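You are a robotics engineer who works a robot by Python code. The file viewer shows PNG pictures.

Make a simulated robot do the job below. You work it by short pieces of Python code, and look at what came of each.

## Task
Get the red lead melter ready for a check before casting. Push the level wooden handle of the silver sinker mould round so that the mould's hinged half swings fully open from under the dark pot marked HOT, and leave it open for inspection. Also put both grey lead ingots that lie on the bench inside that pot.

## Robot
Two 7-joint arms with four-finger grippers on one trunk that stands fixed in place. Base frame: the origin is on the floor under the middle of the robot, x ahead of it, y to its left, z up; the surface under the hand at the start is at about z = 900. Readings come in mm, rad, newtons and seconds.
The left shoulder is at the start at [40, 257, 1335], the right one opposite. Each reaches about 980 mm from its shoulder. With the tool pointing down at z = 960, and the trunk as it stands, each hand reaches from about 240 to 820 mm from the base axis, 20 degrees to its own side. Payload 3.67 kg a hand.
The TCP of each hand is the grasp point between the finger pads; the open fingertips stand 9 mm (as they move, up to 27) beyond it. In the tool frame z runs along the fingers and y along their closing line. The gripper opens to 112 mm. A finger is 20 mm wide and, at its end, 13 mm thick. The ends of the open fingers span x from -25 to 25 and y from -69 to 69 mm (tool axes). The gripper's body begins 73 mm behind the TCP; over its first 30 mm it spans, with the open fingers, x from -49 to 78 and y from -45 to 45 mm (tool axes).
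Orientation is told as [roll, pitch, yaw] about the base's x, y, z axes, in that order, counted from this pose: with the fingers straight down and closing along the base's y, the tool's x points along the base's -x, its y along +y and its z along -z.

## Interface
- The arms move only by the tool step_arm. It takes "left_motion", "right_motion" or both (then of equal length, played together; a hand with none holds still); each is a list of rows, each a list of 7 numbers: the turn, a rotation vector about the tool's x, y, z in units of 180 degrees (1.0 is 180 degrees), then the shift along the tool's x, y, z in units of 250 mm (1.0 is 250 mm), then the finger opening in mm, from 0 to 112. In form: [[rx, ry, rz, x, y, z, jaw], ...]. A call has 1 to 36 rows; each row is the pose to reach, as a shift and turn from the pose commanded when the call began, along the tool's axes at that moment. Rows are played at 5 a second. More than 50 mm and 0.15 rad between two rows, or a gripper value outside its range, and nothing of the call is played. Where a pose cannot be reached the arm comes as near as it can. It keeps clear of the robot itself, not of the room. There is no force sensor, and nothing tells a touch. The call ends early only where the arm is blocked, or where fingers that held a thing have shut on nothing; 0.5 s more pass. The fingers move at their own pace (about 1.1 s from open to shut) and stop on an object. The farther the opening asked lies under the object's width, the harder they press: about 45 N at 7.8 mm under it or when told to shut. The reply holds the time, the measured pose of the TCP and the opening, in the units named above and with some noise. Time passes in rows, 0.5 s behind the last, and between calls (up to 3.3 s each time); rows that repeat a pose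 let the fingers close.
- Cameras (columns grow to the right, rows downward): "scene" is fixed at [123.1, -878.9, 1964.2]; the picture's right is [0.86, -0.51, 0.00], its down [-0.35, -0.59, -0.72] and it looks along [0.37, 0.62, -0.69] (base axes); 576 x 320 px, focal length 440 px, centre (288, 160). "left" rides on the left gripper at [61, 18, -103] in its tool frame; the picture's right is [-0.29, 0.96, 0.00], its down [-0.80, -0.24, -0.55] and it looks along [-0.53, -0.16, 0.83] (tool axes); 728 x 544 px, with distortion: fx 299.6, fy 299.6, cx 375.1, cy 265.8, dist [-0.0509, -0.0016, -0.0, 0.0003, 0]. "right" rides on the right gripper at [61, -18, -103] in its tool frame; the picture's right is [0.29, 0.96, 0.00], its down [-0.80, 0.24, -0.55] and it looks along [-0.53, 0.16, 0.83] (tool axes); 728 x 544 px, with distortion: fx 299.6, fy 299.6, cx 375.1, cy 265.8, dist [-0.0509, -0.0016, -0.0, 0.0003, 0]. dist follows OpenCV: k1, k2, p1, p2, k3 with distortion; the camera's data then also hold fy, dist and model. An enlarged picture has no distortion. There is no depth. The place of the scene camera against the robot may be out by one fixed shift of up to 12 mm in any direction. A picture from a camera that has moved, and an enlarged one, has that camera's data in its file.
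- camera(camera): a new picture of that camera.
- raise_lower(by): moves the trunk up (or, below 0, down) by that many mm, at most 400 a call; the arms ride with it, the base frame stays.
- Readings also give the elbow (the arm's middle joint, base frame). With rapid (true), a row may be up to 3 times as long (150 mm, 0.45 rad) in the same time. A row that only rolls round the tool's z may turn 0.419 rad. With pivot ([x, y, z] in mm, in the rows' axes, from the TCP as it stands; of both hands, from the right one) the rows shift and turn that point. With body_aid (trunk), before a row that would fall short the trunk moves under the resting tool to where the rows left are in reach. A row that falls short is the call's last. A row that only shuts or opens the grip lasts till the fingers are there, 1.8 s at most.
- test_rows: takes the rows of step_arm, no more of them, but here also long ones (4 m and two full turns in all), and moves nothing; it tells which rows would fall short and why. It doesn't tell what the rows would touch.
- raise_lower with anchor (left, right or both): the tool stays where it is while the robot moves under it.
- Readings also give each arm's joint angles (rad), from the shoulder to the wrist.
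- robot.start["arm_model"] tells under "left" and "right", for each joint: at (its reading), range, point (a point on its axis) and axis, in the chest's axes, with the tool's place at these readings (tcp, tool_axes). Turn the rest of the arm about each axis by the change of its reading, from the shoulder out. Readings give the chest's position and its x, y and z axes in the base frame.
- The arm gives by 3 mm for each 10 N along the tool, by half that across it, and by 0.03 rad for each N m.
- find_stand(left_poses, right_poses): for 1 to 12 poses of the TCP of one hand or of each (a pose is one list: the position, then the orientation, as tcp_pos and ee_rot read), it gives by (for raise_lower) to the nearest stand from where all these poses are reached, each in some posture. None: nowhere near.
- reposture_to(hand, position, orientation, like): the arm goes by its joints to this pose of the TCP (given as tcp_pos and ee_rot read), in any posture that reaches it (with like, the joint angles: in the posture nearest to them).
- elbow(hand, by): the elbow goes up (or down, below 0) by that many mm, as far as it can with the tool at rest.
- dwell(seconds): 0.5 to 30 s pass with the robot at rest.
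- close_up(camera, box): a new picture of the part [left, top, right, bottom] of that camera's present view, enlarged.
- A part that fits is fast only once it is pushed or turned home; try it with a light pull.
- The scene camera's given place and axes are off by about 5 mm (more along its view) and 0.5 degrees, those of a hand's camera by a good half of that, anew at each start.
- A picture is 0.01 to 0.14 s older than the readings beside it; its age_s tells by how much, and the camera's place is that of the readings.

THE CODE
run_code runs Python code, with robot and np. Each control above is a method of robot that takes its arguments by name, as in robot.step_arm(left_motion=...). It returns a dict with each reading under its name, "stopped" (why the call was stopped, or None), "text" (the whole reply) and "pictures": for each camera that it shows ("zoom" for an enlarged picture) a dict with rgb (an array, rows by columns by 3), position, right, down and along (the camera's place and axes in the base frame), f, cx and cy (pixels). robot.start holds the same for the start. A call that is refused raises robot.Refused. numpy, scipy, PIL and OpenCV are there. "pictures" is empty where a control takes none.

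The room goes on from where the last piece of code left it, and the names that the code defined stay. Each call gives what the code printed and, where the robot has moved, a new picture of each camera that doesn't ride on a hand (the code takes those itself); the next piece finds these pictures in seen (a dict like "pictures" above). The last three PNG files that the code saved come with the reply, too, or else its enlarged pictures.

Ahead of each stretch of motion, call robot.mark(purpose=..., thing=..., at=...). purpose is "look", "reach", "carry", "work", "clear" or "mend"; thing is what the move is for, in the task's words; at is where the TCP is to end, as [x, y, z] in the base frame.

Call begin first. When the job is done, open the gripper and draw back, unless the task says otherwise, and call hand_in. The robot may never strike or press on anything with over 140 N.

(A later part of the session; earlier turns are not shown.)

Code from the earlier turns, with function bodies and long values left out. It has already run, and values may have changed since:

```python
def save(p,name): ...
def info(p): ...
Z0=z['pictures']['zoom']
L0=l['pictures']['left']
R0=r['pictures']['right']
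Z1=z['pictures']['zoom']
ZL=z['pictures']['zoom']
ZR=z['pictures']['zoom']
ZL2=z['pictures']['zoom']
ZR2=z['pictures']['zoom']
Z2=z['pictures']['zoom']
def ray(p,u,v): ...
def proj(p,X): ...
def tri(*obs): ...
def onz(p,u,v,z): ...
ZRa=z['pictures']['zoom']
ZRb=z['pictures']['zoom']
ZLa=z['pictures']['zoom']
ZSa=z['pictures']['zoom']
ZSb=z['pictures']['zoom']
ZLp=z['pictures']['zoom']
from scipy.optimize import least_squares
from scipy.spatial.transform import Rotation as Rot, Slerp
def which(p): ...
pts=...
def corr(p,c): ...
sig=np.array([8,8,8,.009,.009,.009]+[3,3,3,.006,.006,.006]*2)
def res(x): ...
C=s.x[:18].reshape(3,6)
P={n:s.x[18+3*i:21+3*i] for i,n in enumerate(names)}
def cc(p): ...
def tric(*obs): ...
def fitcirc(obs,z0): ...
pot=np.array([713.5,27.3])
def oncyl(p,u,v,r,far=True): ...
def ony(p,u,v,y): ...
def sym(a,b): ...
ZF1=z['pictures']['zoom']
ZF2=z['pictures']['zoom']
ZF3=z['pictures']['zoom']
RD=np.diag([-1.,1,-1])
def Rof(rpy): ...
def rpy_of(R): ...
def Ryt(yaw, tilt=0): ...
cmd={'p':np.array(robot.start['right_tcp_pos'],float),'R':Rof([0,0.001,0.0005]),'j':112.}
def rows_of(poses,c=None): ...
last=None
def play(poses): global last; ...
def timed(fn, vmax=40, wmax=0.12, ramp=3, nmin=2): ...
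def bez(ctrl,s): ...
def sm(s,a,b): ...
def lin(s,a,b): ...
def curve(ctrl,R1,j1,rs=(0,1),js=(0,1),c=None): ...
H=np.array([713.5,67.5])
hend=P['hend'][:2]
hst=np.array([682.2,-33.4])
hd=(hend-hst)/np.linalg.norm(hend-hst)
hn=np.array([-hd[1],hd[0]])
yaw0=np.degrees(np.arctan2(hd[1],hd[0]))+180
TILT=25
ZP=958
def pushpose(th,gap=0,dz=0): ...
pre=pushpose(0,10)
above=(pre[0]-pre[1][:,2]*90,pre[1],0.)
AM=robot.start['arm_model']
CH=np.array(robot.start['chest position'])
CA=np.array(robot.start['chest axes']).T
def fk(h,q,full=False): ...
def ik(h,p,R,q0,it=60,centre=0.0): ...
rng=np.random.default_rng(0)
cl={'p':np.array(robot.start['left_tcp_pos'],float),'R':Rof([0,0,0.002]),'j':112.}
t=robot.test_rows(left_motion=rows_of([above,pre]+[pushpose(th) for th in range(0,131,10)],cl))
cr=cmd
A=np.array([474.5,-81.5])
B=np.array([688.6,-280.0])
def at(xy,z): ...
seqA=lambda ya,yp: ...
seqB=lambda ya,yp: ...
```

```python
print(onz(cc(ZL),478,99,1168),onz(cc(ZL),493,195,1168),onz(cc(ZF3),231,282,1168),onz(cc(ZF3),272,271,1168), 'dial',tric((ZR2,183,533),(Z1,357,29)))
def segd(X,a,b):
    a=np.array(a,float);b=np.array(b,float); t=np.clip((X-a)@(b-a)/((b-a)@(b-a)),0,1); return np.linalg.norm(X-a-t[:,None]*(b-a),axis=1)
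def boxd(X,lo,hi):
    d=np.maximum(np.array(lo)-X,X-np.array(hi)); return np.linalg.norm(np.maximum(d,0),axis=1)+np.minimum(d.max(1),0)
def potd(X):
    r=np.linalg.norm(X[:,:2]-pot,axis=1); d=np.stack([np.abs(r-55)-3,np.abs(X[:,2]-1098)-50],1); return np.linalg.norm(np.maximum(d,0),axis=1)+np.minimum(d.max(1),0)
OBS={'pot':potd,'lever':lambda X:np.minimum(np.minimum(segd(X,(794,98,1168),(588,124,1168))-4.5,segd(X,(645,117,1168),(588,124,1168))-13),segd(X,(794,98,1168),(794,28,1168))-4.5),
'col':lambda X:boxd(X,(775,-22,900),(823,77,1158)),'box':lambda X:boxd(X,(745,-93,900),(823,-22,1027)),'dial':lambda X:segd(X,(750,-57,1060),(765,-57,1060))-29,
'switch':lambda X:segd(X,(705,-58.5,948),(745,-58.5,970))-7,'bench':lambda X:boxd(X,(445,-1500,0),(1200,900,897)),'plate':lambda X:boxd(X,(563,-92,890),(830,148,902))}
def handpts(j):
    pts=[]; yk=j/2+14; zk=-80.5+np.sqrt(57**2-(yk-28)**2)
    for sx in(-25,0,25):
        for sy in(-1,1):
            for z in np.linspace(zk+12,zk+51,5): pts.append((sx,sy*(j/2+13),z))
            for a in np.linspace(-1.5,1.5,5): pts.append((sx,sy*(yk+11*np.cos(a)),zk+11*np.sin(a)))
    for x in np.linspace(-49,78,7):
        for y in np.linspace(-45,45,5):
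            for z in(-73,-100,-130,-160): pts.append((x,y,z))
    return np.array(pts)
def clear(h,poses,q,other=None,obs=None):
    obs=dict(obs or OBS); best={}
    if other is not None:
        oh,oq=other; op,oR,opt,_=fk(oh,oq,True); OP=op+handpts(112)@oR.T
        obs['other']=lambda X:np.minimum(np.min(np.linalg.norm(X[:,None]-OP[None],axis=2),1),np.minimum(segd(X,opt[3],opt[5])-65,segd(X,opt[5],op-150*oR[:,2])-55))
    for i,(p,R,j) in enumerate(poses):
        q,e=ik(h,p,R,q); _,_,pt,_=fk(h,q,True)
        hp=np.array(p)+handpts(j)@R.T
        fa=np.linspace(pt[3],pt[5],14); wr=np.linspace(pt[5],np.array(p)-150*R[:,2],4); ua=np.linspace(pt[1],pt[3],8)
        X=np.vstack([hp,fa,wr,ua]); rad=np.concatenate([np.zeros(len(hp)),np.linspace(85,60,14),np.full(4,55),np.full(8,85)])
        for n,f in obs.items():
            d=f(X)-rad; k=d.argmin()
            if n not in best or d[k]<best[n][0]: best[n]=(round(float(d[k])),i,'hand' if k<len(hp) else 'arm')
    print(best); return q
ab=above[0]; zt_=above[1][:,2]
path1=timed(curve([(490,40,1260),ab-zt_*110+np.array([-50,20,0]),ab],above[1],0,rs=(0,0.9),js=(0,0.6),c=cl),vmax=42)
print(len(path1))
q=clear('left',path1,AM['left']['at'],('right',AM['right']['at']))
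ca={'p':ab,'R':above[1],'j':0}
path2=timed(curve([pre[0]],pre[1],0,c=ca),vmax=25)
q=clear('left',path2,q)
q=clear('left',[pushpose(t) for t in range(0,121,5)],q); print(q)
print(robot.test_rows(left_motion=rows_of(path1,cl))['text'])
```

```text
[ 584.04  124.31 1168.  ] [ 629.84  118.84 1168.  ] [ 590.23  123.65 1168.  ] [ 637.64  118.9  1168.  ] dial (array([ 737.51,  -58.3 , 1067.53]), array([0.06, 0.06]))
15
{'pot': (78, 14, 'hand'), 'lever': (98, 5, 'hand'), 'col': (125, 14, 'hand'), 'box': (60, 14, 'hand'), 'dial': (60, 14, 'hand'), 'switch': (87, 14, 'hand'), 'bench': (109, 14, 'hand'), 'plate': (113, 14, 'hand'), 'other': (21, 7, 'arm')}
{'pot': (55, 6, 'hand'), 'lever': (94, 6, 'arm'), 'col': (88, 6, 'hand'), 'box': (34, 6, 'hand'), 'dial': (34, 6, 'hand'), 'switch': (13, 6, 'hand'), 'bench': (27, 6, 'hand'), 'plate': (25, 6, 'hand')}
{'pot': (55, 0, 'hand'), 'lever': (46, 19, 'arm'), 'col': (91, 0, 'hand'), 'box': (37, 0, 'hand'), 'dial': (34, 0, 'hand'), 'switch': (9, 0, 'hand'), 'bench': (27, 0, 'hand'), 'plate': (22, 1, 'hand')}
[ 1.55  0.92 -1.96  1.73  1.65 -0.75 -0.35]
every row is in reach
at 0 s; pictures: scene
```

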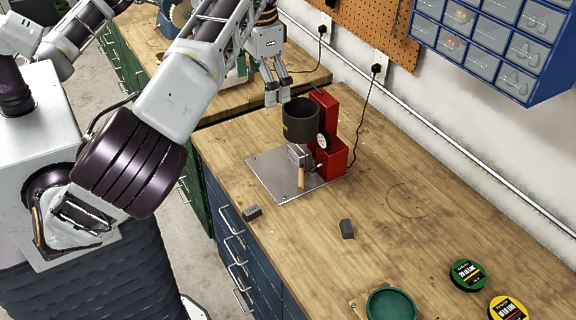

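```python
def pushpose(th,gap=0,dz=0):
    q=hend-hd*11+hn*(24+gap)
    a=np.radians(-th); Rz=np.array([[np.cos(a),-np.sin(a)],[np.sin(a),np.cos(a)]])
    xy=H+Rz@(q-H)
    return np.array([xy[0],xy[1],ZP+dz]),Ryt(yaw0-th,TILT),0.
pre=pushpose(0,12); above=(pre[0]-pre[1][:,2]*75,pre[1],0.); ab=above[0]
path1=timed(curve([(485,85,1200),ab-zt_*90+np.array([-50,30,0]),ab],above[1],0,rs=(0,0.95),js=(0,0.6),c=cl),vmax=42)
print(len(path1),ab,pre[0])
q=clear('left',path1,AM['left']['at'],('right',AM['right']['at']))
path2=timed(curve([pre[0]],pre[1],0,c={'p':ab,'R':above[1],'j':0}),vmax=25)
q=clear('left',path2,q)
q=clear('left',[pushpose(t) for t in range(0,121,5)],q); print(q)
print(robot.test_rows(left_motion=rows_of(path1+[pre]+[pushpose(t) for t in range(0,131,10)],cl))['text'])
```

```text
15 [ 657.52 -139.55 1025.97] [ 674.5  -112.78  958.  ]
{'pot': (80, 8, 'hand'), 'lever': (68, 5, 'hand'), 'col': (131, 14, 'hand'), 'box': (64, 14, 'hand'), 'dial': (71, 14, 'hand'), 'switch': (82, 14, 'hand'), 'bench': (95, 14, 'hand'), 'plate': (103, 14, 'hand'), 'other': (58, 8, 'arm')}
{'pot': (65, 3, 'arm'), 'lever': (100, 3, 'arm'), 'col': (100, 5, 'hand'), 'box': (42, 5, 'hand'), 'dial': (47, 5, 'hand'), 'switch': (23, 5, 'hand'), 'bench': (27, 5, 'hand'), 'plate': (32, 5, 'hand')}
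{'pot': (68, 0, 'hand'), 'lever': (58, 19, 'arm'), 'col': (103, 0, 'hand'), 'box': (47, 0, 'hand'), 'dial': (47, 0, 'hand'), 'switch': (22, 0, 'hand'), 'bench': (27, 0, 'hand'), 'plate': (22, 2, 'hand')}
[ 1.5   0.96 -1.9   1.75  1.62 -0.78 -0.37]
left hand would fall short: row 15, 16 (row 15: joint 2 at its end (1 is at the shoulder); short by 5.0 mm and 0.0 rad; another posture of the arm reaches the last pose; with body_aid the robot looks for a place from which the rows are in reach)
at 0 s; pictures: scene
```

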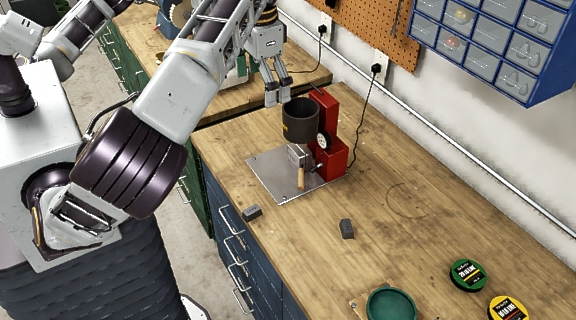

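```python
def pushpose(th,gap=0,dz=0):
    tilt=15+13*lin(th,0,75)
    q=hend-hd*(13-2*lin(th,0,75))+hn*(24+gap)
    a=np.radians(-th); Rz=np.array([[np.cos(a),-np.sin(a)],[np.sin(a),np.cos(a)]])
    xy=H+Rz@(q-H)
    return np.array([xy[0],xy[1],ZP+dz]),Ryt(yaw0-th,tilt),0.
pre=pushpose(0,11); above=(pre[0]+np.array([-14,-8,72]),pre[1],0.); ab=above[0]
path1=timed(curve([(485,85,1200),ab+np.array([-70,10,85]),ab],above[1],0,rs=(0,0.95),js=(0,0.6),c=cl),vmax=42)
print(len(path1),ab,pre[0])
q=clear('left',path1,AM['left']['at'],('right',AM['right']['at']));print(q)
path2=timed(curve([pre[0]+[0,0,40],pre[0]],pre[1],0,c={'p':ab,'R':above[1],'j':0}),vmax=25)
q=clear('left',path2,q);print(q)
q=clear('left',[pushpose(t) for t in range(0,121,5)],q); print(q)
print(robot.test_rows(left_motion=rows_of(path1+[pre]+[pushpose(t) for t in range(0,131,10)],cl))['text'])
```

```text
15 [ 660.72 -118.56 1030.  ] [ 674.72 -110.56  958.  ]
{'pot': (66, 14, 'hand'), 'lever': (64, 6, 'hand'), 'col': (114, 14, 'hand'), 'box': (57, 14, 'hand'), 'dial': (54, 14, 'hand'), 'switch': (69, 14, 'hand'), 'bench': (102, 14, 'hand'), 'plate': (103, 14, 'hand'), 'other': (79, 8, 'arm')}
[ 1.48 -0.27 -1.72  0.67  1.38 -1.52  1.97]
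{'pot': (51, 4, 'hand'), 'lever': (98, 3, 'arm'), 'col': (100, 4, 'hand'), 'box': (28, 5, 'hand'), 'dial': (30, 3, 'hand'), 'switch': (24, 4, 'hand'), 'bench': (30, 5, 'hand'), 'plate': (32, 5, 'hand')}
[ 1.36 -0.39 -1.77  0.37  1.35 -1.41  1.84]
{'pot': (51, 0, 'hand'), 'lever': (64, 4, 'arm'), 'col': (100, 0, 'hand'), 'box': (32, 0, 'hand'), 'dial': (31, 0, 'hand'), 'switch': (24, 0, 'hand'), 'bench': (27, 24, 'hand'), 'plate': (23, 7, 'hand')}
[ 1.77  0.89 -2.27  1.75  1.85 -0.56 -0.46]
every row is in reach
at 0 s; pictures: scene
```

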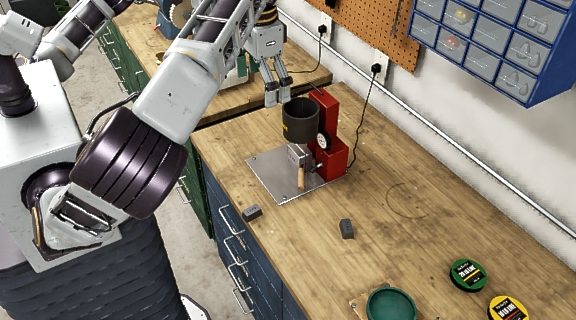

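```python
def pushpose(th,gap=0,dz=0):
    tilt=16+12*lin(th,0,75); lean=8*(1-lin(th,0,45))
    q=hend-hd*(13-2*lin(th,0,75))+hn*(24+gap)
    a=np.radians(-th); Rz=np.array([[np.cos(a),-np.sin(a)],[np.sin(a),np.cos(a)]])
    xy=H+Rz@(q-H)
    return np.array([xy[0],xy[1],ZP+dz]),Ryt(yaw0-th,tilt)@Rot.from_euler('x',lean,degrees=True).as_matrix(),0.
pre=pushpose(0,11); above=(pre[0]+np.array([-14,-8,72]),pre[1],0.); ab=above[0]
print('wrist',pre[0]-221*pre[1][:,2])
CM={'left':cl,'right':cr}
def report(r,h):
    c=CM[h]; m=np.array(r[h+'_tcp_pos'])
    print(h,'stopped',r['stopped'],'t',r['time'],'meas',m,'err',m-c['p'],'rot err mrad',1000*Rot.from_matrix(Rof(r[h+'_ee_rot'])@c['R'].T).as_rotvec(),'grip',r[h+'_grip_width'],'elbow',r[h+'_elbow'],'q',r[h+'_joint angles'],'chest',r['chest position'])
def play(**kw):
    global last
    r=robot.step_arm(**{h+'_motion':rows_of(ps,CM[h]) for h,ps in kw.items()}); last=r
    for h,ps in kw.items():
        CM[h].update(p=np.array(ps[-1][0],float),R=ps[-1][1],j=ps[-1][2]); report(r,h)
    if r['stopped']: print(r['text'])
    return r
def shot(h,name=None):
    p=robot.camera(camera=h)['pictures'][h]
    if name: save(p,name)
    return p
def zoom(h,box,name=None):
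    p=robot.close_up(camera=h,box=[int(round(b)) for b in box])['pictures']['zoom']
    if name: save(p,name)
    return p
path1=timed(curve([(485,85,1200),ab+np.array([-70,10,85]),ab],above[1],0,rs=(0,0.95),js=(0,0.6),c=cl),vmax=42)
q=clear('left',path1,AM['left']['at'],('right',AM['right']['at']))
q=clear('left',[pre]+[pushpose(t) for t in range(0,121,5)],q)
t=robot.test_rows(left_motion=rows_of(path1+[pre]+[pushpose(t) for t in range(0,131,10)],cl))['text']; print(t)
assert 'every row' in t and (pre[0]-221*pre[1][:,2])[0]<630
robot.mark(purpose='reach',thing='level wooden handle of the sinker mould',at=[float(x) for x in pre[0]])
play(left=path1)
L1=shot('left','l1.png'); S1=zoom('scene',[240,110,380,220],'s1.png'); R1=shot('right','r1.png')
print(proj(L1,P['hend']),proj(L1,[682.2,-33.4,947.5]),proj(L1,P['swtip']),proj(L1,P['boltFR']),proj(L1,P['ib']),proj(L1,P['ia']),proj(L1,P['mTFR']))
```

```text
wrist [ 616.45 -145.04 1168.37]
{'pot': (65, 14, 'hand'), 'lever': (63, 5, 'hand'), 'col': (116, 14, 'hand'), 'box': (55, 14, 'hand'), 'dial': (55, 14, 'hand'), 'switch': (70, 14, 'hand'), 'bench': (100, 14, 'hand'), 'plate': (101, 14, 'hand'), 'other': (83, 8, 'arm')}
{'pot': (52, 0, 'hand'), 'lever': (60, 3, 'arm'), 'col': (100, 0, 'hand'), 'box': (37, 0, 'hand'), 'dial': (32, 0, 'hand'), 'switch': (24, 0, 'hand'), 'bench': (27, 25, 'hand'), 'plate': (23, 7, 'hand')}
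every row is in reach
left stopped None t 4.1 meas [ 660.9 -120.5 1032.6] err [ 0.18 -1.94  2.6 ] rot err mrad [-3.45  0.62  0.87] grip 0.2 elbow [385.0, 181.1, 1327.2] q [1.574, -0.131, -1.831, 0.969, 1.405, -1.377, 2.136] chest [6.1, -2.0, 1331.7]
[429.11 136.84] [448.7  234.56] [403.73 235.67] [508.34  77.22] [105.32 -22.52] [701.58 -74.93] [465.74 284.69]
at 4 s; pictures: scene, l1.png, s1.png, r1.png
```

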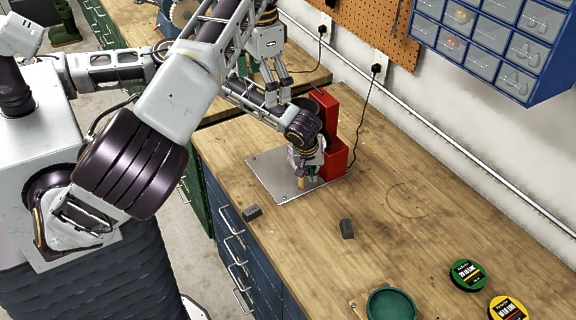

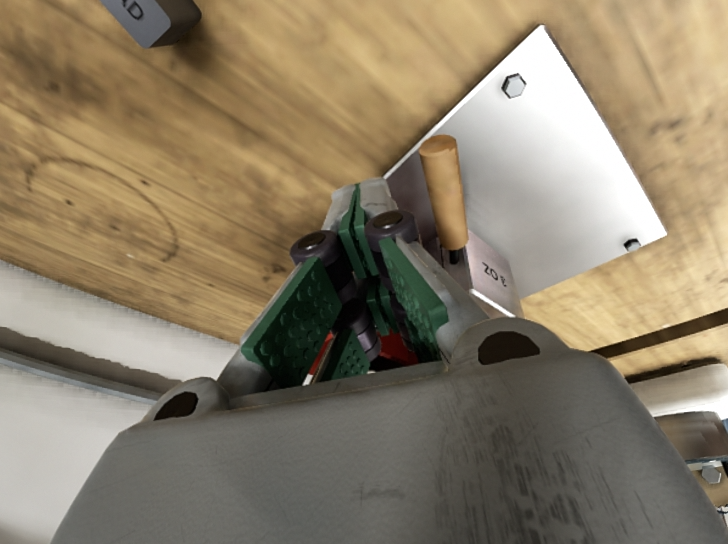

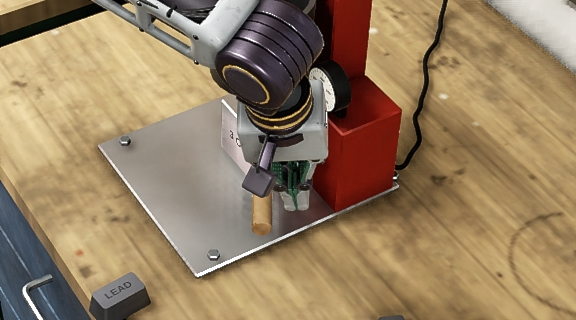

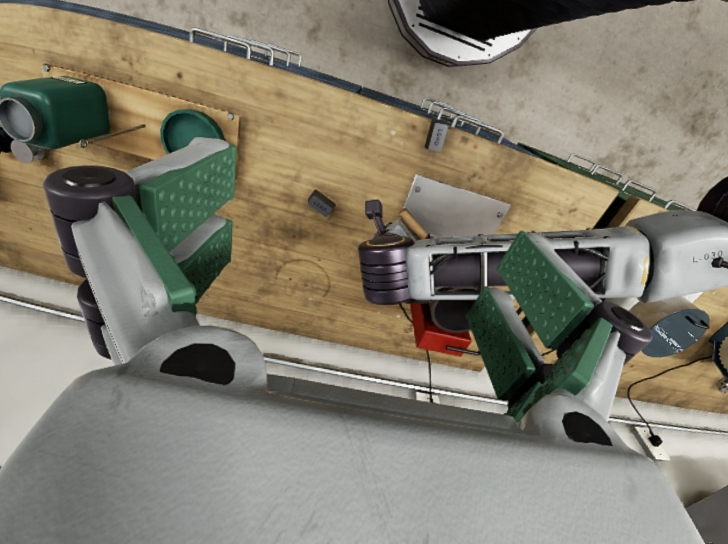

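```python
L1b=shot('left'); print(info(L1b)); print(info(L1))
ZL3=zoom('left',[290,60,560,290],'zl3.png')
for n,X in dict(hend=P['hend'],hst=[682.2,-33.4,947.5],bolt=P['boltFR'],mTFR=P['mTFR'],mBFR=P['mBFR']).items(): print(n,proj(L1b,X),proj(ZL3,X))
print(proj(L1b,P['boltFL']),proj(L1b,P['plateFR']))
S2=zoom('scene',[258,140,354,194],'s2.png')
m=np.array(last['left_tcp_pos']); Rm=Rof(last['left_ee_rot'])
for t_ in[(25,-13,27),(25,13,27),(25,14,-25),(25,-14,-25)]: print(t_,proj(cc(S2),m+Rm@t_),proj(ZL3,m+Rm@t_))
save(L1b,'l1b.png')
```

```text
{'position': array([ 586.3, -174.3, 1113. ]), 'right': array([-0.63,  0.77, -0.05]), 'down': array([0.46, 0.43, 0.78]), 'along': array([ 0.62,  0.47, -0.63]), 'f': 299.6, 'cx': 375.1, 'cy': 265.8, 'fy': 299.6, 'dist': array([-0.05, -0.  , -0.  ,  0.  ,  0.  ]), 'model': 'radial', 'age_s': 0.026, 'rgb': (544, 728, 3)}
{'position': array([ 586.3, -174.3, 1113. ]), 'right': array([-0.63,  0.77, -0.05]), 'down': array([0.46, 0.43, 0.78]), 'along': array([ 0.62,  0.47, -0.63]), 'f': 299.6, 'cx': 375.1, 'cy': 265.8, 'fy': 299.6, 'dist': array([-0.05, -0.  , -0.  ,  0.  ,  0.  ]), 'model': 'radial', 'age_s': 0.026, 'rgb': (544, 728, 3)}
hend [429.11 136.84] [366.81 193.59]
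hst [448.7  234.56] [410.14 416.62]
bolt [508.34  77.22] [553.81  48.38]
mTFR [465.74 284.69] [448.89 529.92]
mBFR [455.34 219.01] [425.37 381.37]
[627.84 240.12] [534.22  16.21]
(25, -13, 27) [350.24 245.7 ] [136.7  300.77]
(25, 13, 27) [299.28 248.06] [263.22 262.3 ]
(25, 14, -25) [285.89 199.35] [280.22 372.95]
(25, -14, -25) [342.64 196.57] [ 77.98 428.7 ]
at 4 s; pictures: zl3.png, s2.png, l1b.png
```

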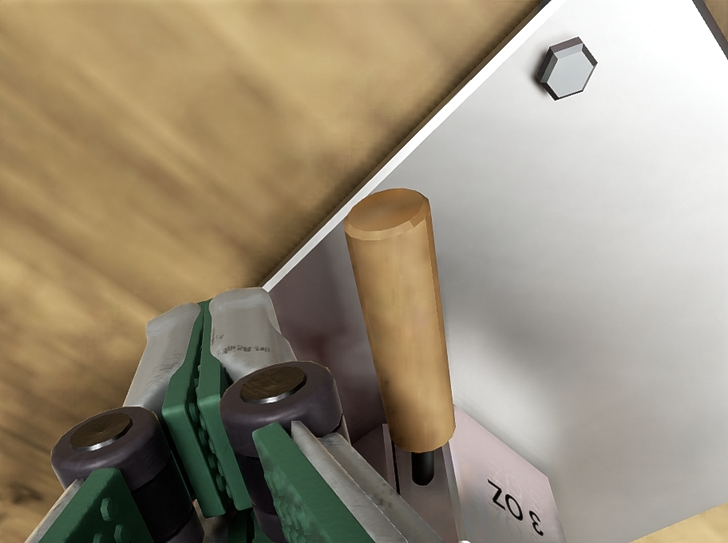

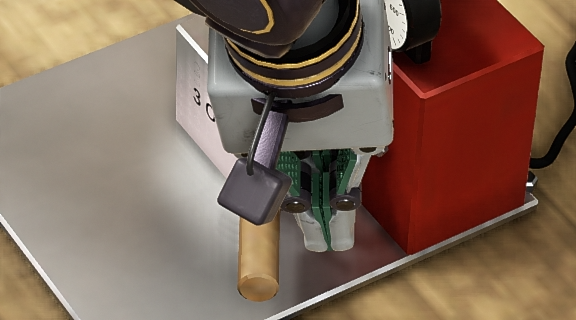

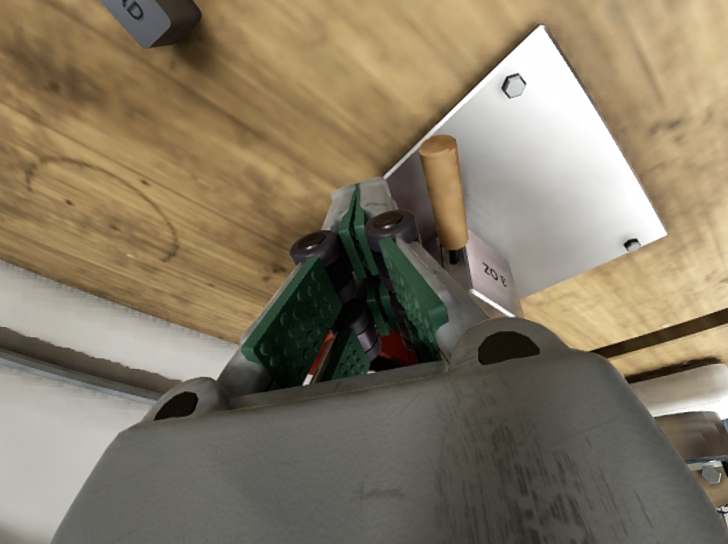

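```python
for p in (Z0,Z1,Z2,ZSa,ZSb,ZF3,S1,S2): p['cam']=0
for p in (L0,ZL,ZL2,ZLa,ZLp,L1,L1b,ZL3): p['cam']=1
for p in (R0,ZR,ZR2,ZRa,ZRb,R1,ZF1,ZF2): p['cam']=2
CI={'scene':0,'left':1,'right':2}
def shot(h,name=None):
    p=robot.camera(camera=h)['pictures'][h]; p['cam']=CI[h]
    if name: save(p,name)
    return p
def zoom(h,box,name=None):
    p=robot.close_up(camera=h,box=[int(round(b)) for b in box])['pictures']['zoom']; p['cam']=CI[h]
    if name: save(p,name)
    return p
def corr(p,c):
    q=dict(p); Bm=np.array([p['right'],p['down'],p['along']],float).T
    q['position']=np.array(p['position'])+Bm@c[:3]
    Bn=Bm@Rot.from_rotvec(c[3:6]).as_matrix()
    q['right'],q['down'],q['along']=Bn.T
    return q
pts['hend'].append((ZL3,387,212)); pts['boltFR'].append((ZL3,570,72)); pts['boltFL'].append((L1b,633,246)); pts['plateFR'].append((L1b,542,25))
pts['mBFR'].append((L1b,465,227)); pts['mTFR'].append((L1b,471,291))
pts['plateFL']=[(L1b,667,235),(ZR,604,67),(L0,396,151),(Z0,178,154)]
pts['hst']=[(ZL2,287,232),(ZR2,264,251)]
pts['mBFR'].pop()
def ba():
    global C,P
    names=list(pts)
    X0=np.concatenate([np.zeros(18)]+[tri(*pts[n])[0] for n in names])
    def res(x):
        r=list(x[:18]/sig)
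        for i,n in enumerate(names):
            X=x[18+3*i:21+3*i]
            for p,u,v in pts[n]:
                w=p['cam']; r+=list((proj(corr(p,x[6*w:6*w+6]),X)-[u,v])/(2.0 if p['f']>600 else 1.0))
        return np.array(r)
    s=least_squares(res,X0,x_scale='jac'); C=s.x[:18].reshape(3,6)
    print(C[:,:3],np.degrees(C[:,3:]),np.sqrt(np.mean(s.fun**2)),np.abs(s.fun).max())
    P={n:s.x[18+3*i:21+3*i] for i,n in enumerate(names)}
    for n in names: print(n,P[n])
def cc(p): return corr(p,C[p['cam']])
ba()
```

```text
[[ 1.61  0.67  8.76]
 [-0.46  0.07 -5.29]
 [ 1.21 -0.87  2.7 ]] [[-0.08 -0.14 -0.09]
 [ 0.03 -0.18 -0.12]
 [-0.15  0.05 -0.  ]] 0.36106195622290277 1.7623961852813386
mTFR [685.01  -9.99 987.28]
mTFL [685.88  67.6  985.77]
mBFR [684.03  -9.76 916.39]
mBFL [684.91  67.82 914.53]
hend [ 634.82 -100.34  954.72]
boltFR [589.57 -75.43 915.38]
boltFL [589.95 132.49 916.13]
lev [ 789.71   98.44 1172.41]
levroot [ 789.9    29.59 1172.52]
colTFR [ 771.01  -20.13 1161.  ]
colTFL [ 772.1    77.73 1160.74]
red [469.16   9.43 904.55]
white [ 495.06 -165.49  904.45]
dark [ 471.72 -129.22  904.87]
ia [472.4  -79.52 930.03]
ib [ 685.13 -275.98  929.85]
plateFR [561.29 -89.41 907.84]
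swtip [701.97 -56.48 955.15]
boxTFR [ 741.14  -90.01 1031.72]
plateFL [562.   147.86 910.53]
hst [678.74 -31.56 954.31]
at 4 s; pictures: none, as the robot has not moved
```

```python
hend=np.array([635.5,-100.8]); H=np.array([710.5,68.5]); ZP=962; pot=np.array([710.3,28.5])
pre=pushpose(0,10)
path2=timed(curve([pre[0]+[0,0,40],pre[0]],pre[1],0,c=cl),vmax=22,ramp=2)
play(left=path2)
L2=shot('left','l2.png')
def arc(t0,t1,g0=0): return lambda s: pushpose(t0+(t1-t0)*s,g0*(1-lin(s,0,0.25)))
robot.mark(purpose='work',thing='level wooden handle of the sinker mould',at=[float(x) for x in pushpose(90)[0]])
path3=timed(arc(0,60,10),vmax=13,ramp=3); print(len(path3))
play(left=path3)
L3=shot('left','l3.png'); S3=zoom('scene',[230,125,350,205],'s3.png')
```

```text
left stopped None t 5.4 meas [ 670.2 -108.7  961.8] err [-0.98 -0.67 -0.2 ] rot err mrad [-2.43  2.25  1.42] grip 0.2 elbow [377.6, 169.7, 1291.1] q [1.466, -0.161, -1.888, 0.862, 1.363, -1.281, 2.105] chest [7.1, -1.6, 1335.4]
18
left stopped None t 9.4 meas [535.3  25.2 961.6] err [-1.48  0.85 -0.4 ] rot err mrad [ 3.64  0.65 -1.83] grip 0.2 elbow [373.1, 370.0, 1367.3] q [1.721, 0.401, -2.143, 1.916, 1.009, -1.047, 1.709] chest [6.6, -0.7, 1335.2]
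at 9 s; pictures: scene, l2.png, l3.png, s3.png
```

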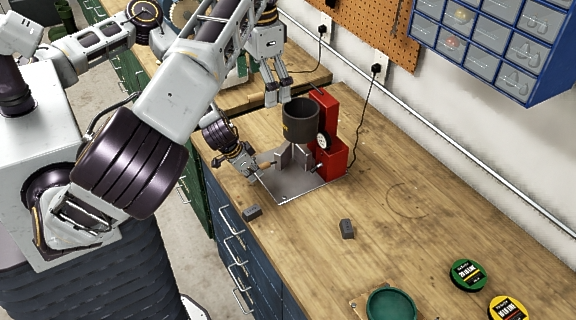

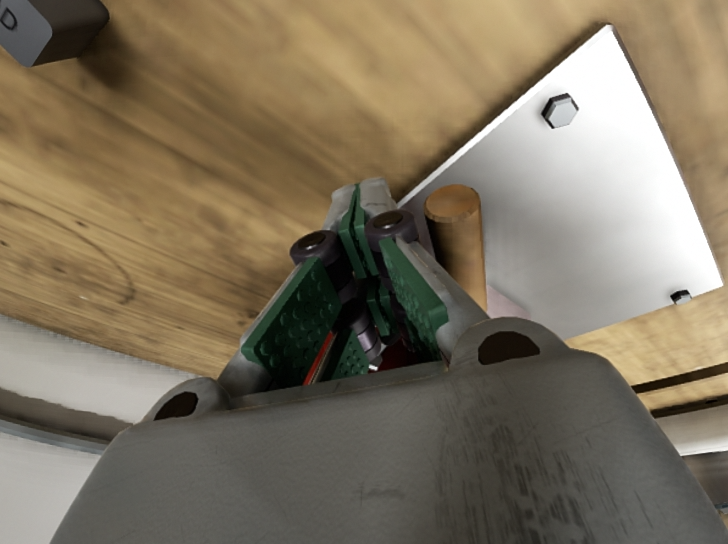

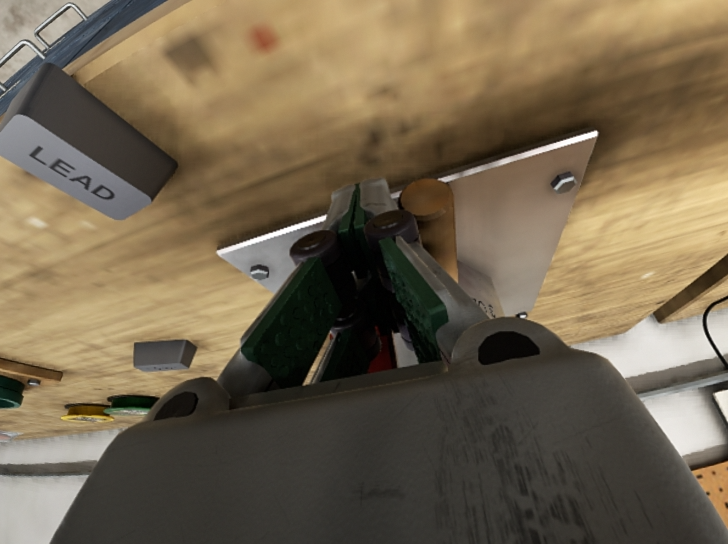

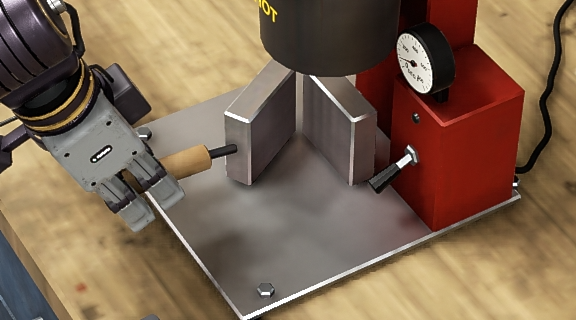

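```python
S4=zoom('scene',[236,130,332,184],'s4.png'); R4=zoom('right',[400,175,520,265],'r4.png')
pts['boltFR']+= [(L2,562,110),(L3,259,272)]; pts['boltFL']+=[(L2,682,297),(L3,565,183)]; pts['red'].append((L3,263,39)); pts['plateFL'].append((L3,598,132)); pts['plateFR']+=[(L2,609,25),(L3,218,250)]; pts['hend'].append((L2,452,203))
ba()
def rotH(X,th):
    a=np.radians(-th); Rz=np.array([[np.cos(a),-np.sin(a)],[np.sin(a),np.cos(a)]]); return np.append(H+Rz@(np.array(X[:2])-H),X[2])
for th in(58,60,62): print(th,proj(cc(S4),rotH(P['mTFR'],th)),proj(cc(R4),rotH(P['mTFR'],th)),proj(cc(L3),rotH(P['hend'],th)))
```

```text
[[ 1.57  0.64  5.88]
 [ 1.91 -0.91 -5.27]
 [ 2.02 -1.72  2.38]] [[-0.16 -0.24 -0.08]
 [ 0.29 -0.27 -0.22]
 [-0.01  0.13 -0.06]] 0.44097267882362934 1.8726444752108478
mTFR [683.19  -8.24 984.36]
mTFL [683.92  69.61 982.58]
mBFR [681.91  -8.06 912.98]
mBFL [682.68  69.77 911.1 ]
hend [632.79 -98.91 951.86]
boltFR [586.98 -74.62 912.  ]
boltFL [587.75 135.75 911.36]
lev [ 788.49  100.81 1169.64]
levroot [ 788.86   31.83 1169.68]
colTFR [ 770.05  -18.09 1158.11]
colTFL [ 770.88   80.04 1157.98]
red [466.21  10.78 901.67]
white [ 492.47 -164.68  901.46]
dark [ 469.   -128.3   901.91]
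ia [469.73 -78.38 927.09]
ib [ 683.54 -275.27  926.48]
plateFR [558.74 -88.33 905.32]
swtip [700.15 -54.89 951.74]
boxTFR [ 739.79  -88.42 1028.43]
plateFL [559.51 150.02 906.9 ]
hst [676.81 -29.91 950.97]
58 [243.07 134.57] [408.53 372.34] [414.67 213.25]
60 [239.69 131.98] [416.11 373.  ] [429.59 207.61]
62 [236.45 129.32] [423.62 373.89] [445.01 202.17]
at 9 s; pictures: s4.png, r4.png
```

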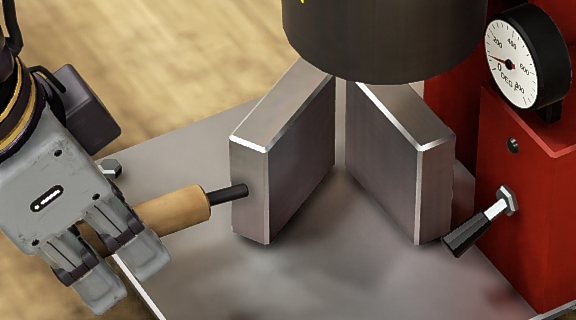

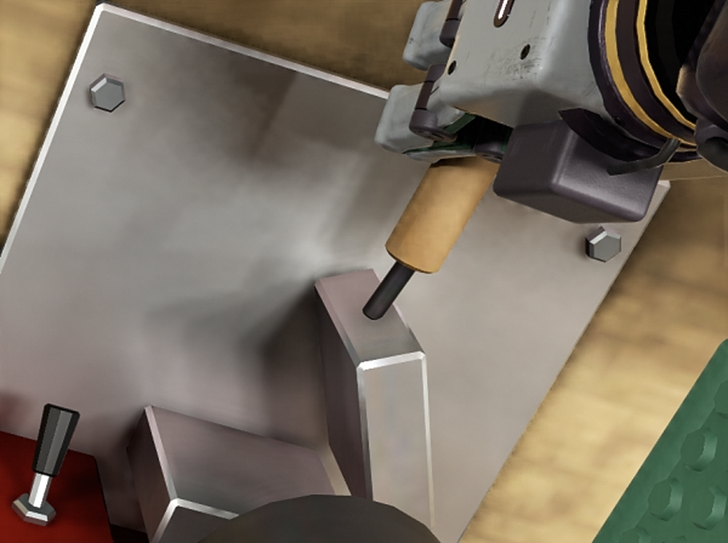

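```python
zt=P['mTFR'][2]
o1=tric((R4,425,353),(S4,230,137)); i1=tric((R4,359,364),(S4,267,152)); print(o1,i1)
e1=onz(cc(R4),435,541,o1[0][2]); e2=onz(cc(S4),304,56,o1[0][2]); print(e1,e2)
d0=P['mTFR']-P['mTFL']; a0=np.degrees(np.arctan2(d0[1],d0[0]))
for e in(e1,e2):
    d=o1[0]-e; th=(a0-np.degrees(np.arctan2(d[1],d[0])))%360
    a=np.radians(-th); Rz=np.array([[np.cos(a),-np.sin(a)],[np.sin(a),np.cos(a)]])
    print(th,np.linalg.solve(np.eye(2)-Rz,o1[0][:2]-Rz@P['mTFR'][:2]))
he=onz(cc(L3),426,199,P['hend'][2]); print(he)
v0=P['hend'][:2]-P['mTFR'][:2]; v1=he[:2]-o1[0][:2]; print(np.linalg.norm(v0),np.linalg.norm(v1),(np.degrees(np.arctan2(v0[1],v0[0])-np.arctan2(v1[1],v1[0])))%360)
m=np.array(last['left_tcp_pos']); Rm=Rof(last['left_ee_rot'])
print('handle end in tool',Rm.T@(he-m))
print('back box',[Rm.T@(tric((R4,*a),(S4,*b))[0]-m) for a,b in[((495,196),(97,152)),((548,188),(121,133))]], tric((R4,495,196),(S4,121,133)),Rm.T@(tric((R4,495,196),(S4,121,133))[0]-m),tric((R4,548,188),(S4,68,64)),Rm.T@(tric((R4,548,188),(S4,68,64))[0]-m))
```

```text
(array([622.78,  52.81, 984.75]), array([0.89, 0.89])) (array([634.  ,  31.77, 984.84]), array([1.05, 1.05]))
[694.8   94.43 984.75] [693.26  90.36 984.75]
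59.43840249228154 [706.46  75.2 ]
61.411891859275215 [704.38  73.14]
[521.08  51.53 951.86]
103.729060806457 101.71194642296392 60.2093588889829
handle end in tool [18.09 25.65  2.25]
back box [array([-36.46,  -3.08, -72.06]), array([-40.27,   8.9 , -67.89])] (array([ 538.47,   10.62, 1061.51]), array([0.02, 0.02])) [-46.54 -14.07 -88.54] (array([ 505.17,  -17.32, 1145.07]), array([4.33, 4.33])) [ -53.71  -43.12 -177.86]
at 9 s; pictures: none, as the robot has not moved
```

```python
H=np.array([706.,74.5]); p60=cl['p'].copy(); R60=cl['R'].copy()
def pp(th):
    return rotH(p60,th-60),Rot.from_euler('z',-(th-60),degrees=True).as_matrix()@R60,0.
th=60; log=[]
def step_to(t1):
    global th
    t0=th
    r=play(left=timed(lambda s:pp(t0+(t1-t0)*s),vmax=9,ramp=1)); th=t1
    lag=(cl['p']-np.array(r['left_tcp_pos']))@cl['R'][:,1]
    print('  th',th,'lag',round(lag,2)); log.append((th,lag)); return lag
for t1 in (71,76,81,86,91):
    if step_to(t1)>1.3: break
S5=zoom('scene',[236,125,332,179],'s5.png'); R5=zoom('right',[400,175,520,265],'r5.png'); L5=shot('left','l5.png')
```

```text
left stopped None t 11.3 meas [527.8  56.4 963.7] err [-2.52 -1.16  1.7 ] rot err mrad [-0.74 -3.11  1.43] grip 0.2 elbow [352.9, 407.9, 1378.5] q [1.78, 0.525, -2.211, 2.009, 0.97, -0.918, 1.525] chest [6.2, -0.1, 1331.9]
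  th 71 lag 1.71
at 11 s; pictures: scene, s5.png, r5.png, l5.png
```

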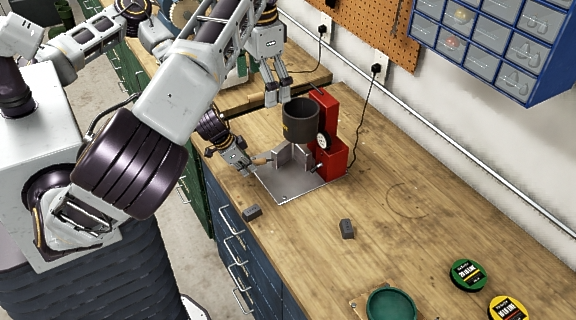

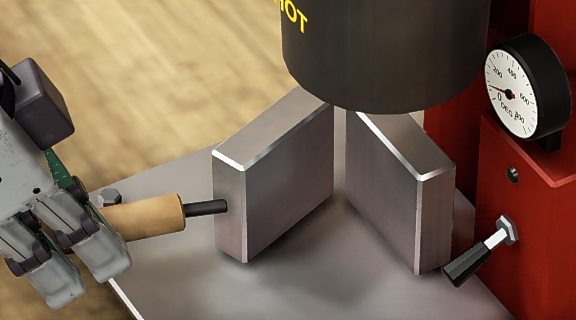

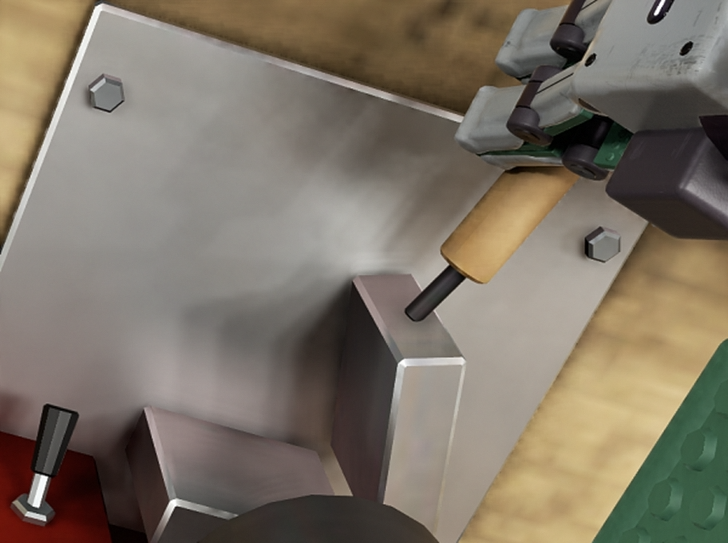

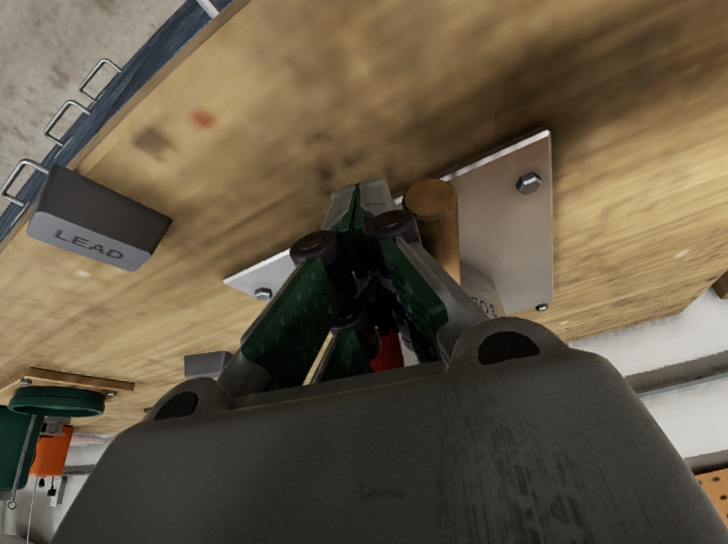

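```python
for t1 in (76,81,86,91):
    if step_to(t1)>2.6: break
S5=zoom('scene',[236,125,332,179],'s5.png'); R5=zoom('right',[400,175,520,265],'r5.png'); L5=shot('left','l5.png')
```

```text
left stopped None t 12.3 meas [528.3  73.3 963.1] err [-1.21  0.36  1.1 ] rot err mrad [ 2.92  3.03 -3.44] grip 0.2 elbow [341.9, 436.2, 1372.0] q [1.751, 0.607, -2.192, 2.026, 0.96, -0.888, 1.372] chest [5.0, -0.7, 1333.5]
  th 76 lag 0.04
left stopped None t 13.3 meas [528.4  88.4 962.3] err [-1.65  0.08  0.3 ] rot err mrad [-0.91  0.18  0.53] grip 0.2 elbow [330.8, 455.2, 1363.6] q [1.742, 0.675, -2.192, 2.039, 0.96, -0.841, 1.237] chest [4.8, -0.8, 1334.0]
  th 81 lag 0.58
left stopped None t 14.4 meas [530.3 104.9 962.3] err [-1.62  1.29  0.3 ] rot err mrad [4.19 2.06 1.52] grip 0.2 elbow [315.7, 476.6, 1354.2] q [1.714, 0.754, -2.166, 2.042, 0.988, -0.81, 1.059] chest [4.8, -0.7, 1333.6]
  th 86 lag -0.37
left stopped None t 15.4 meas [533.7 119.  963. ] err [-1.42  0.33  1.  ] rot err mrad [-1.56 -4.   -0.07] grip 0.2 elbow [303.5, 487.9, 1359.1] q [1.737, 0.801, -2.192, 2.037, 1.04, -0.744, 0.899] chest [4.9, -1.0, 1333.7]
  th 91 lag 0.5
at 15 s; pictures: scene, s5.png, r5.png, l5.png
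```

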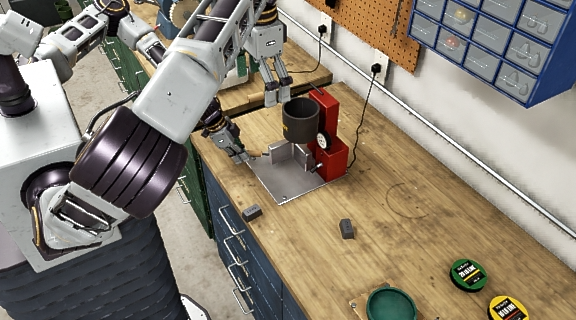

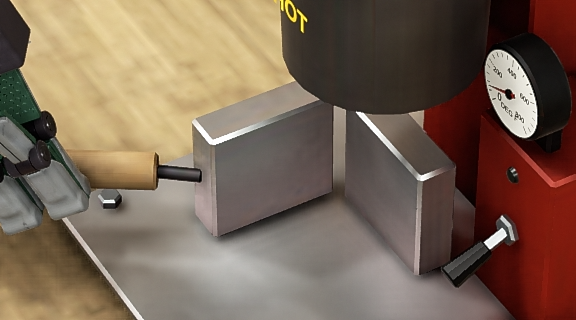

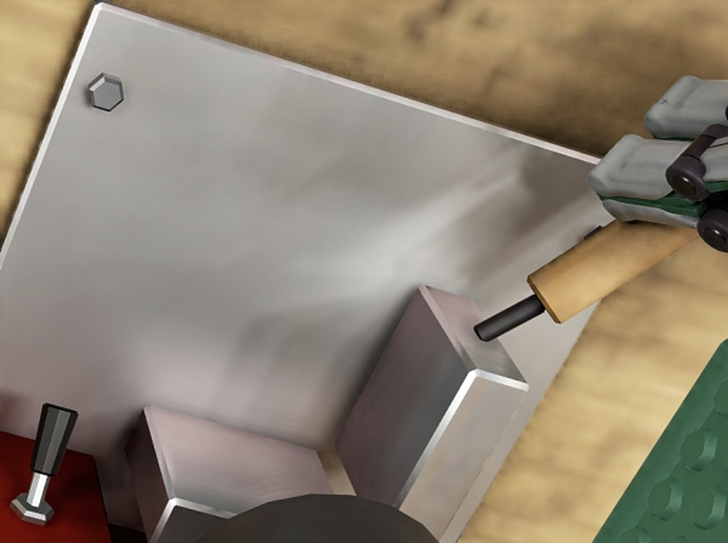

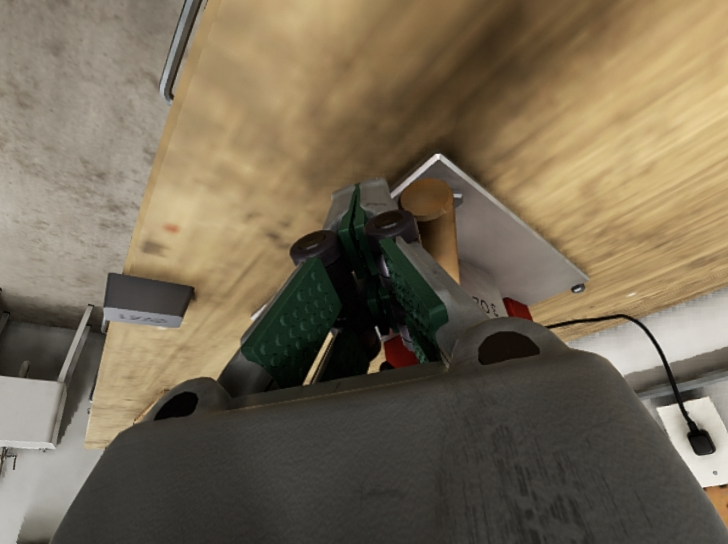

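```python
robot.mark(purpose='work',thing='level wooden handle of the sinker mould',at=[float(x) for x in pp(105)[0]])
for t1 in (95,100,105,110):
    if step_to(t1)>2.4: break
S5=zoom('scene',[226,120,322,174],'s5.png'); R5=zoom('right',[420,175,540,265],'r5.png'); L5=shot('left','l5.png')
```

```text
left stopped None t 16.3 meas [537.7 130.1 962.1] err [-0.92 -0.38  0.1 ] rot err mrad [0.49 0.64 5.31] grip 0.2 elbow [291.1, 504.3, 1347.1] q [1.705, 0.853, -2.155, 2.025, 1.093, -0.735, 0.742] chest [5.6, -0.0, 1334.1]
  th 95 lag 0.86
left stopped None t 17.2 meas [537.7 135.9 961.7] err [-6.43 -8.96 -0.3 ] rot err mrad [-6.79  5.93 -4.74] grip 0.2 elbow [284.7, 510.8, 1354.0] q [1.717, 0.876, -2.171, 2.004, 1.192, -0.681, 0.55] chest [3.4, -3.0, 1334.8]
  th 100 lag 10.95
at 17 s; pictures: scene, s5.png, r5.png, l5.png
```

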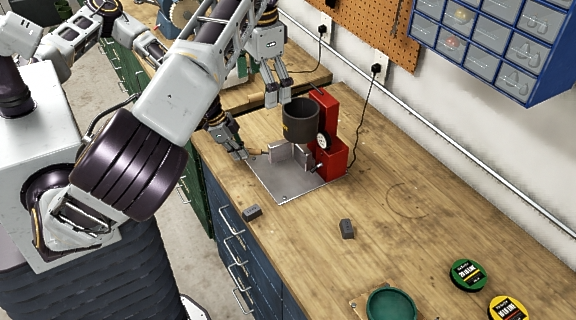

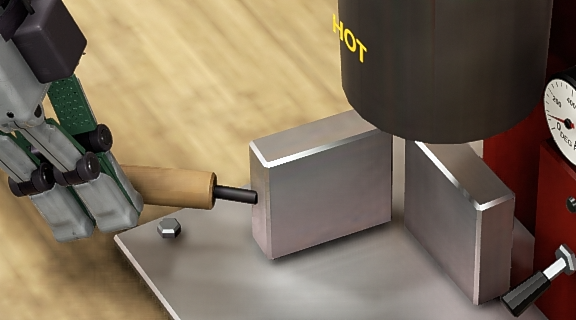

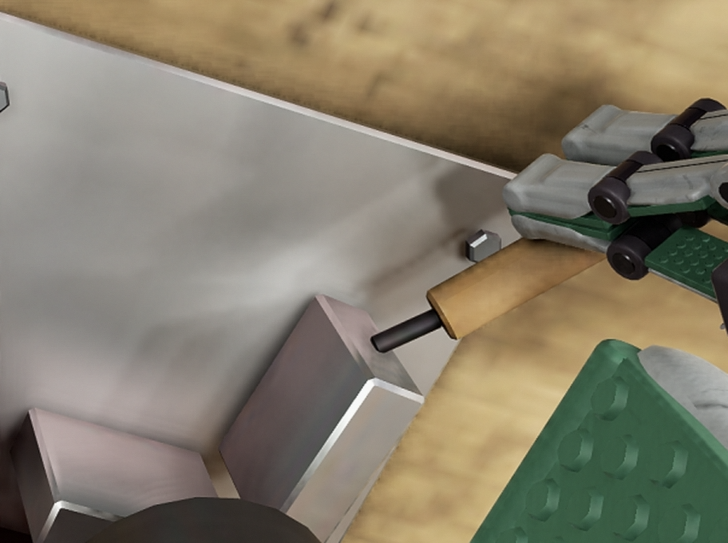

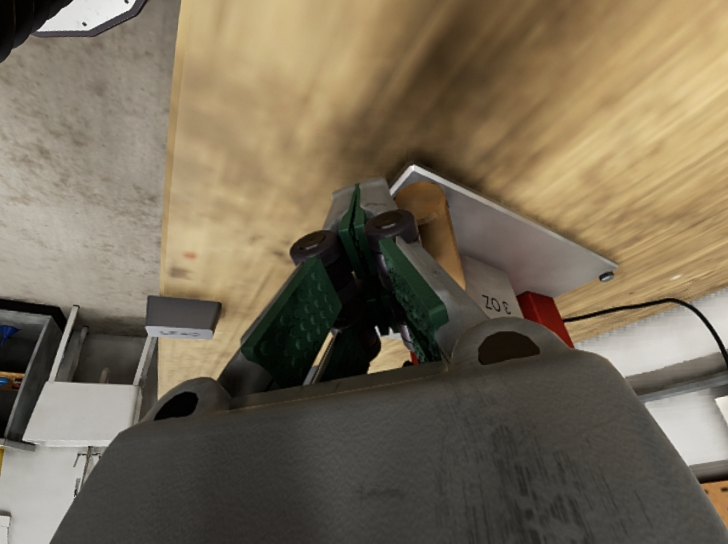

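```python
_hp=handpts
def handpts(j):
    extra=[(x,y,z) for x in(-85,) for y in(-25,0,25) for z in(-88,-120,-160)]+[(x,y,z) for x in(60,95) for y in(-40,0,40) for z in(-90,-140)]
    return np.vstack([_hp(j),extra])
A=P['ia'][:2].copy(); print(A)
aA=at(A,985); ytool=cl['R'][:,1]
back=(cl['p']-ytool*24+[0,0,3],pp(96)[1],0.)
cb={'p':back[0],'R':back[1],'j':0.}
pathb=timed(curve([cl['p']-ytool*90+[0,0,5],aA+[0,45,35],aA],Ryt(5),62,rs=(0.1,1),js=(0.3,0.9),c=cl),vmax=30)
print(len(pathb)); print(np.array([p[0] for p in pathb]))
clear('left',pathb,last['left_joint angles'],('right',AM['right']['at']))
t=robot.test_rows(left_motion=rows_of(pathb+[(at(A,930),Ryt(5),62)],cl))['text']; print(t); assert 'every row' in t
robot.mark(purpose='reach',thing='grey lead ingot near the bench edge',at=[float(A[0]),float(A[1]),931.])
play(left=pathb)
L6=shot('left','l6.png'); S6=zoom('scene',[226,120,322,174],'s6.png'); S7=zoom('scene',[195,160,305,222],'s7.png')
print(proj(cc(L6),P['ia']))
```

```text
[469.73 -78.38]
12
[[539.75 139.88 962.45]
 [529.86 127.26 964.19]
 [516.19 106.   968.39]
 [503.64  81.17 974.42]
 [493.43  55.44 981.07]
 [485.2   28.98 987.63]
 [478.76   2.01 993.2 ]
 [474.22 -23.67 996.47]
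 [471.38 -46.93 996.29]
 [470.07 -65.05 992.28]
 [469.76 -74.8  987.52]
 [469.73 -78.38 985.  ]]
{'pot': (100, 4, 'hand'), 'lever': (33, 1, 'hand'), 'col': (198, 0, 'hand'), 'box': (194, 11, 'hand'), 'dial': (168, 11, 'hand'), 'switch': (189, 11, 'hand'), 'bench': (31, 0, 'hand'), 'plate': (36, 0, 'hand'), 'other': (194, 10, 'arm')}
every row is in reach
left stopped None t 20.7 meas [468.5 -79.5 984.1] err [-1.23 -1.12 -0.9 ] rot err mrad [ 2.82  2.25 -1.27] grip 61.8 elbow [391.2, 295.5, 1333.8] q [1.592, 0.197, -1.894, 1.663, 1.559, -1.251, 1.55] chest [6.8, -1.5, 1336.5]
[374.74 210.19]
at 21 s; pictures: scene, l6.png, s6.png, s7.png
```

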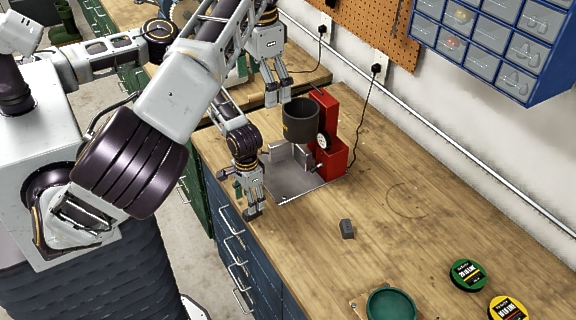

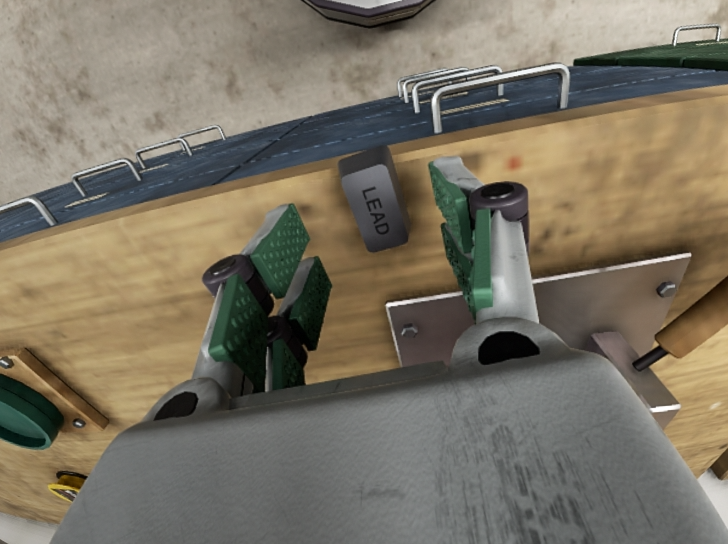

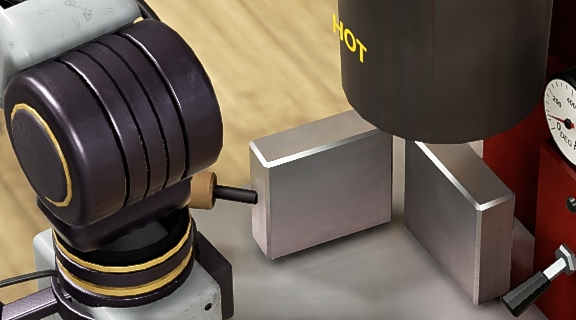

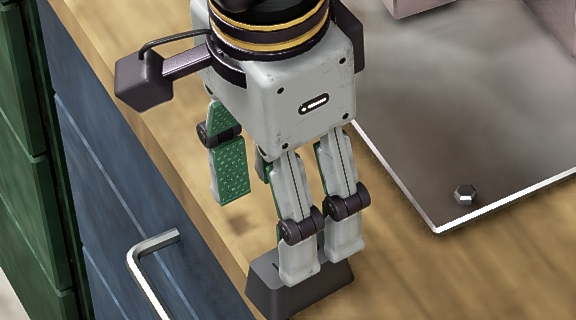

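```python
m=np.array(last['left_tcp_pos']); Rm=Rof(last['left_ee_rot'])
ZL6=zoom('left',[190,130,560,330],'zl6.png'); S8=zoom('scene',[222,172,282,222],'s8.png')
def intool(X): return Rm.T@(X-m)
for n,a,b in[('knuckle+y',(497,192),(205,131)),('knuckle-y',(226,267),(279,231)),('tip+y',(429,163),(222,205)),('tip-y',(293,203),(281,283))]:
    X,e=tric((L6,*a),(S7,*b)); print(n,intool(X),e)
pts['ia'].append((L6,374,210)); pts['red'].append((L6,515,162)); pts['boltFR'].append((L6,408,332)); pts['boltFL'].append((L6,668,290)); pts['plateFR'].append((L6,387,304)); pts['plateFL'].append((L6,691,254))
ba()
```

```text
knuckle+y [ 27.68  45.24 -29.81] [1.48 1.48]
knuckle-y [ 29.   -39.73 -27.58] [1.22 1.22]
tip+y [26.83 33.51 21.85] [0.13 0.13]
tip-y [ 26.32 -31.4   27.63] [1.21 1.21]
[[ 1.47  0.    7.33]
 [ 2.28  0.06 -5.17]
 [ 2.24 -1.4   2.45]] [[-0.14 -0.23 -0.05]
 [ 0.33 -0.31 -0.2 ]
 [-0.03  0.13 -0.04]] 0.46776717657046685 1.9296539846872065
mTFR [683.27  -8.13 985.39]
mTFL [684.    69.6  983.75]
mBFR [681.91  -7.94 914.29]
mBFL [682.73  69.75 912.43]
hend [632.86 -98.62 953.07]
boltFR [587.27 -74.37 913.27]
boltFL [588.15 135.82 912.25]
lev [ 788.5   100.72 1170.46]
levroot [ 788.86   31.86 1170.47]
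colTFR [ 770.07  -17.98 1158.91]
colTFL [ 770.91   79.99 1158.81]
red [466.5   11.08 903.23]
white [ 492.72 -164.27  902.78]
dark [ 469.3  -127.94  903.23]
ia [470.04 -78.29 928.38]
ib [ 683.5  -274.74  927.63]
plateFR [559.12 -87.83 906.46]
swtip [700.13 -54.72 952.93]
boxTFR [ 739.74  -88.21 1029.45]
plateFL [559.99 149.91 907.46]
hst [676.84 -29.76 952.18]
at 21 s; pictures: zl6.png, s8.png
```

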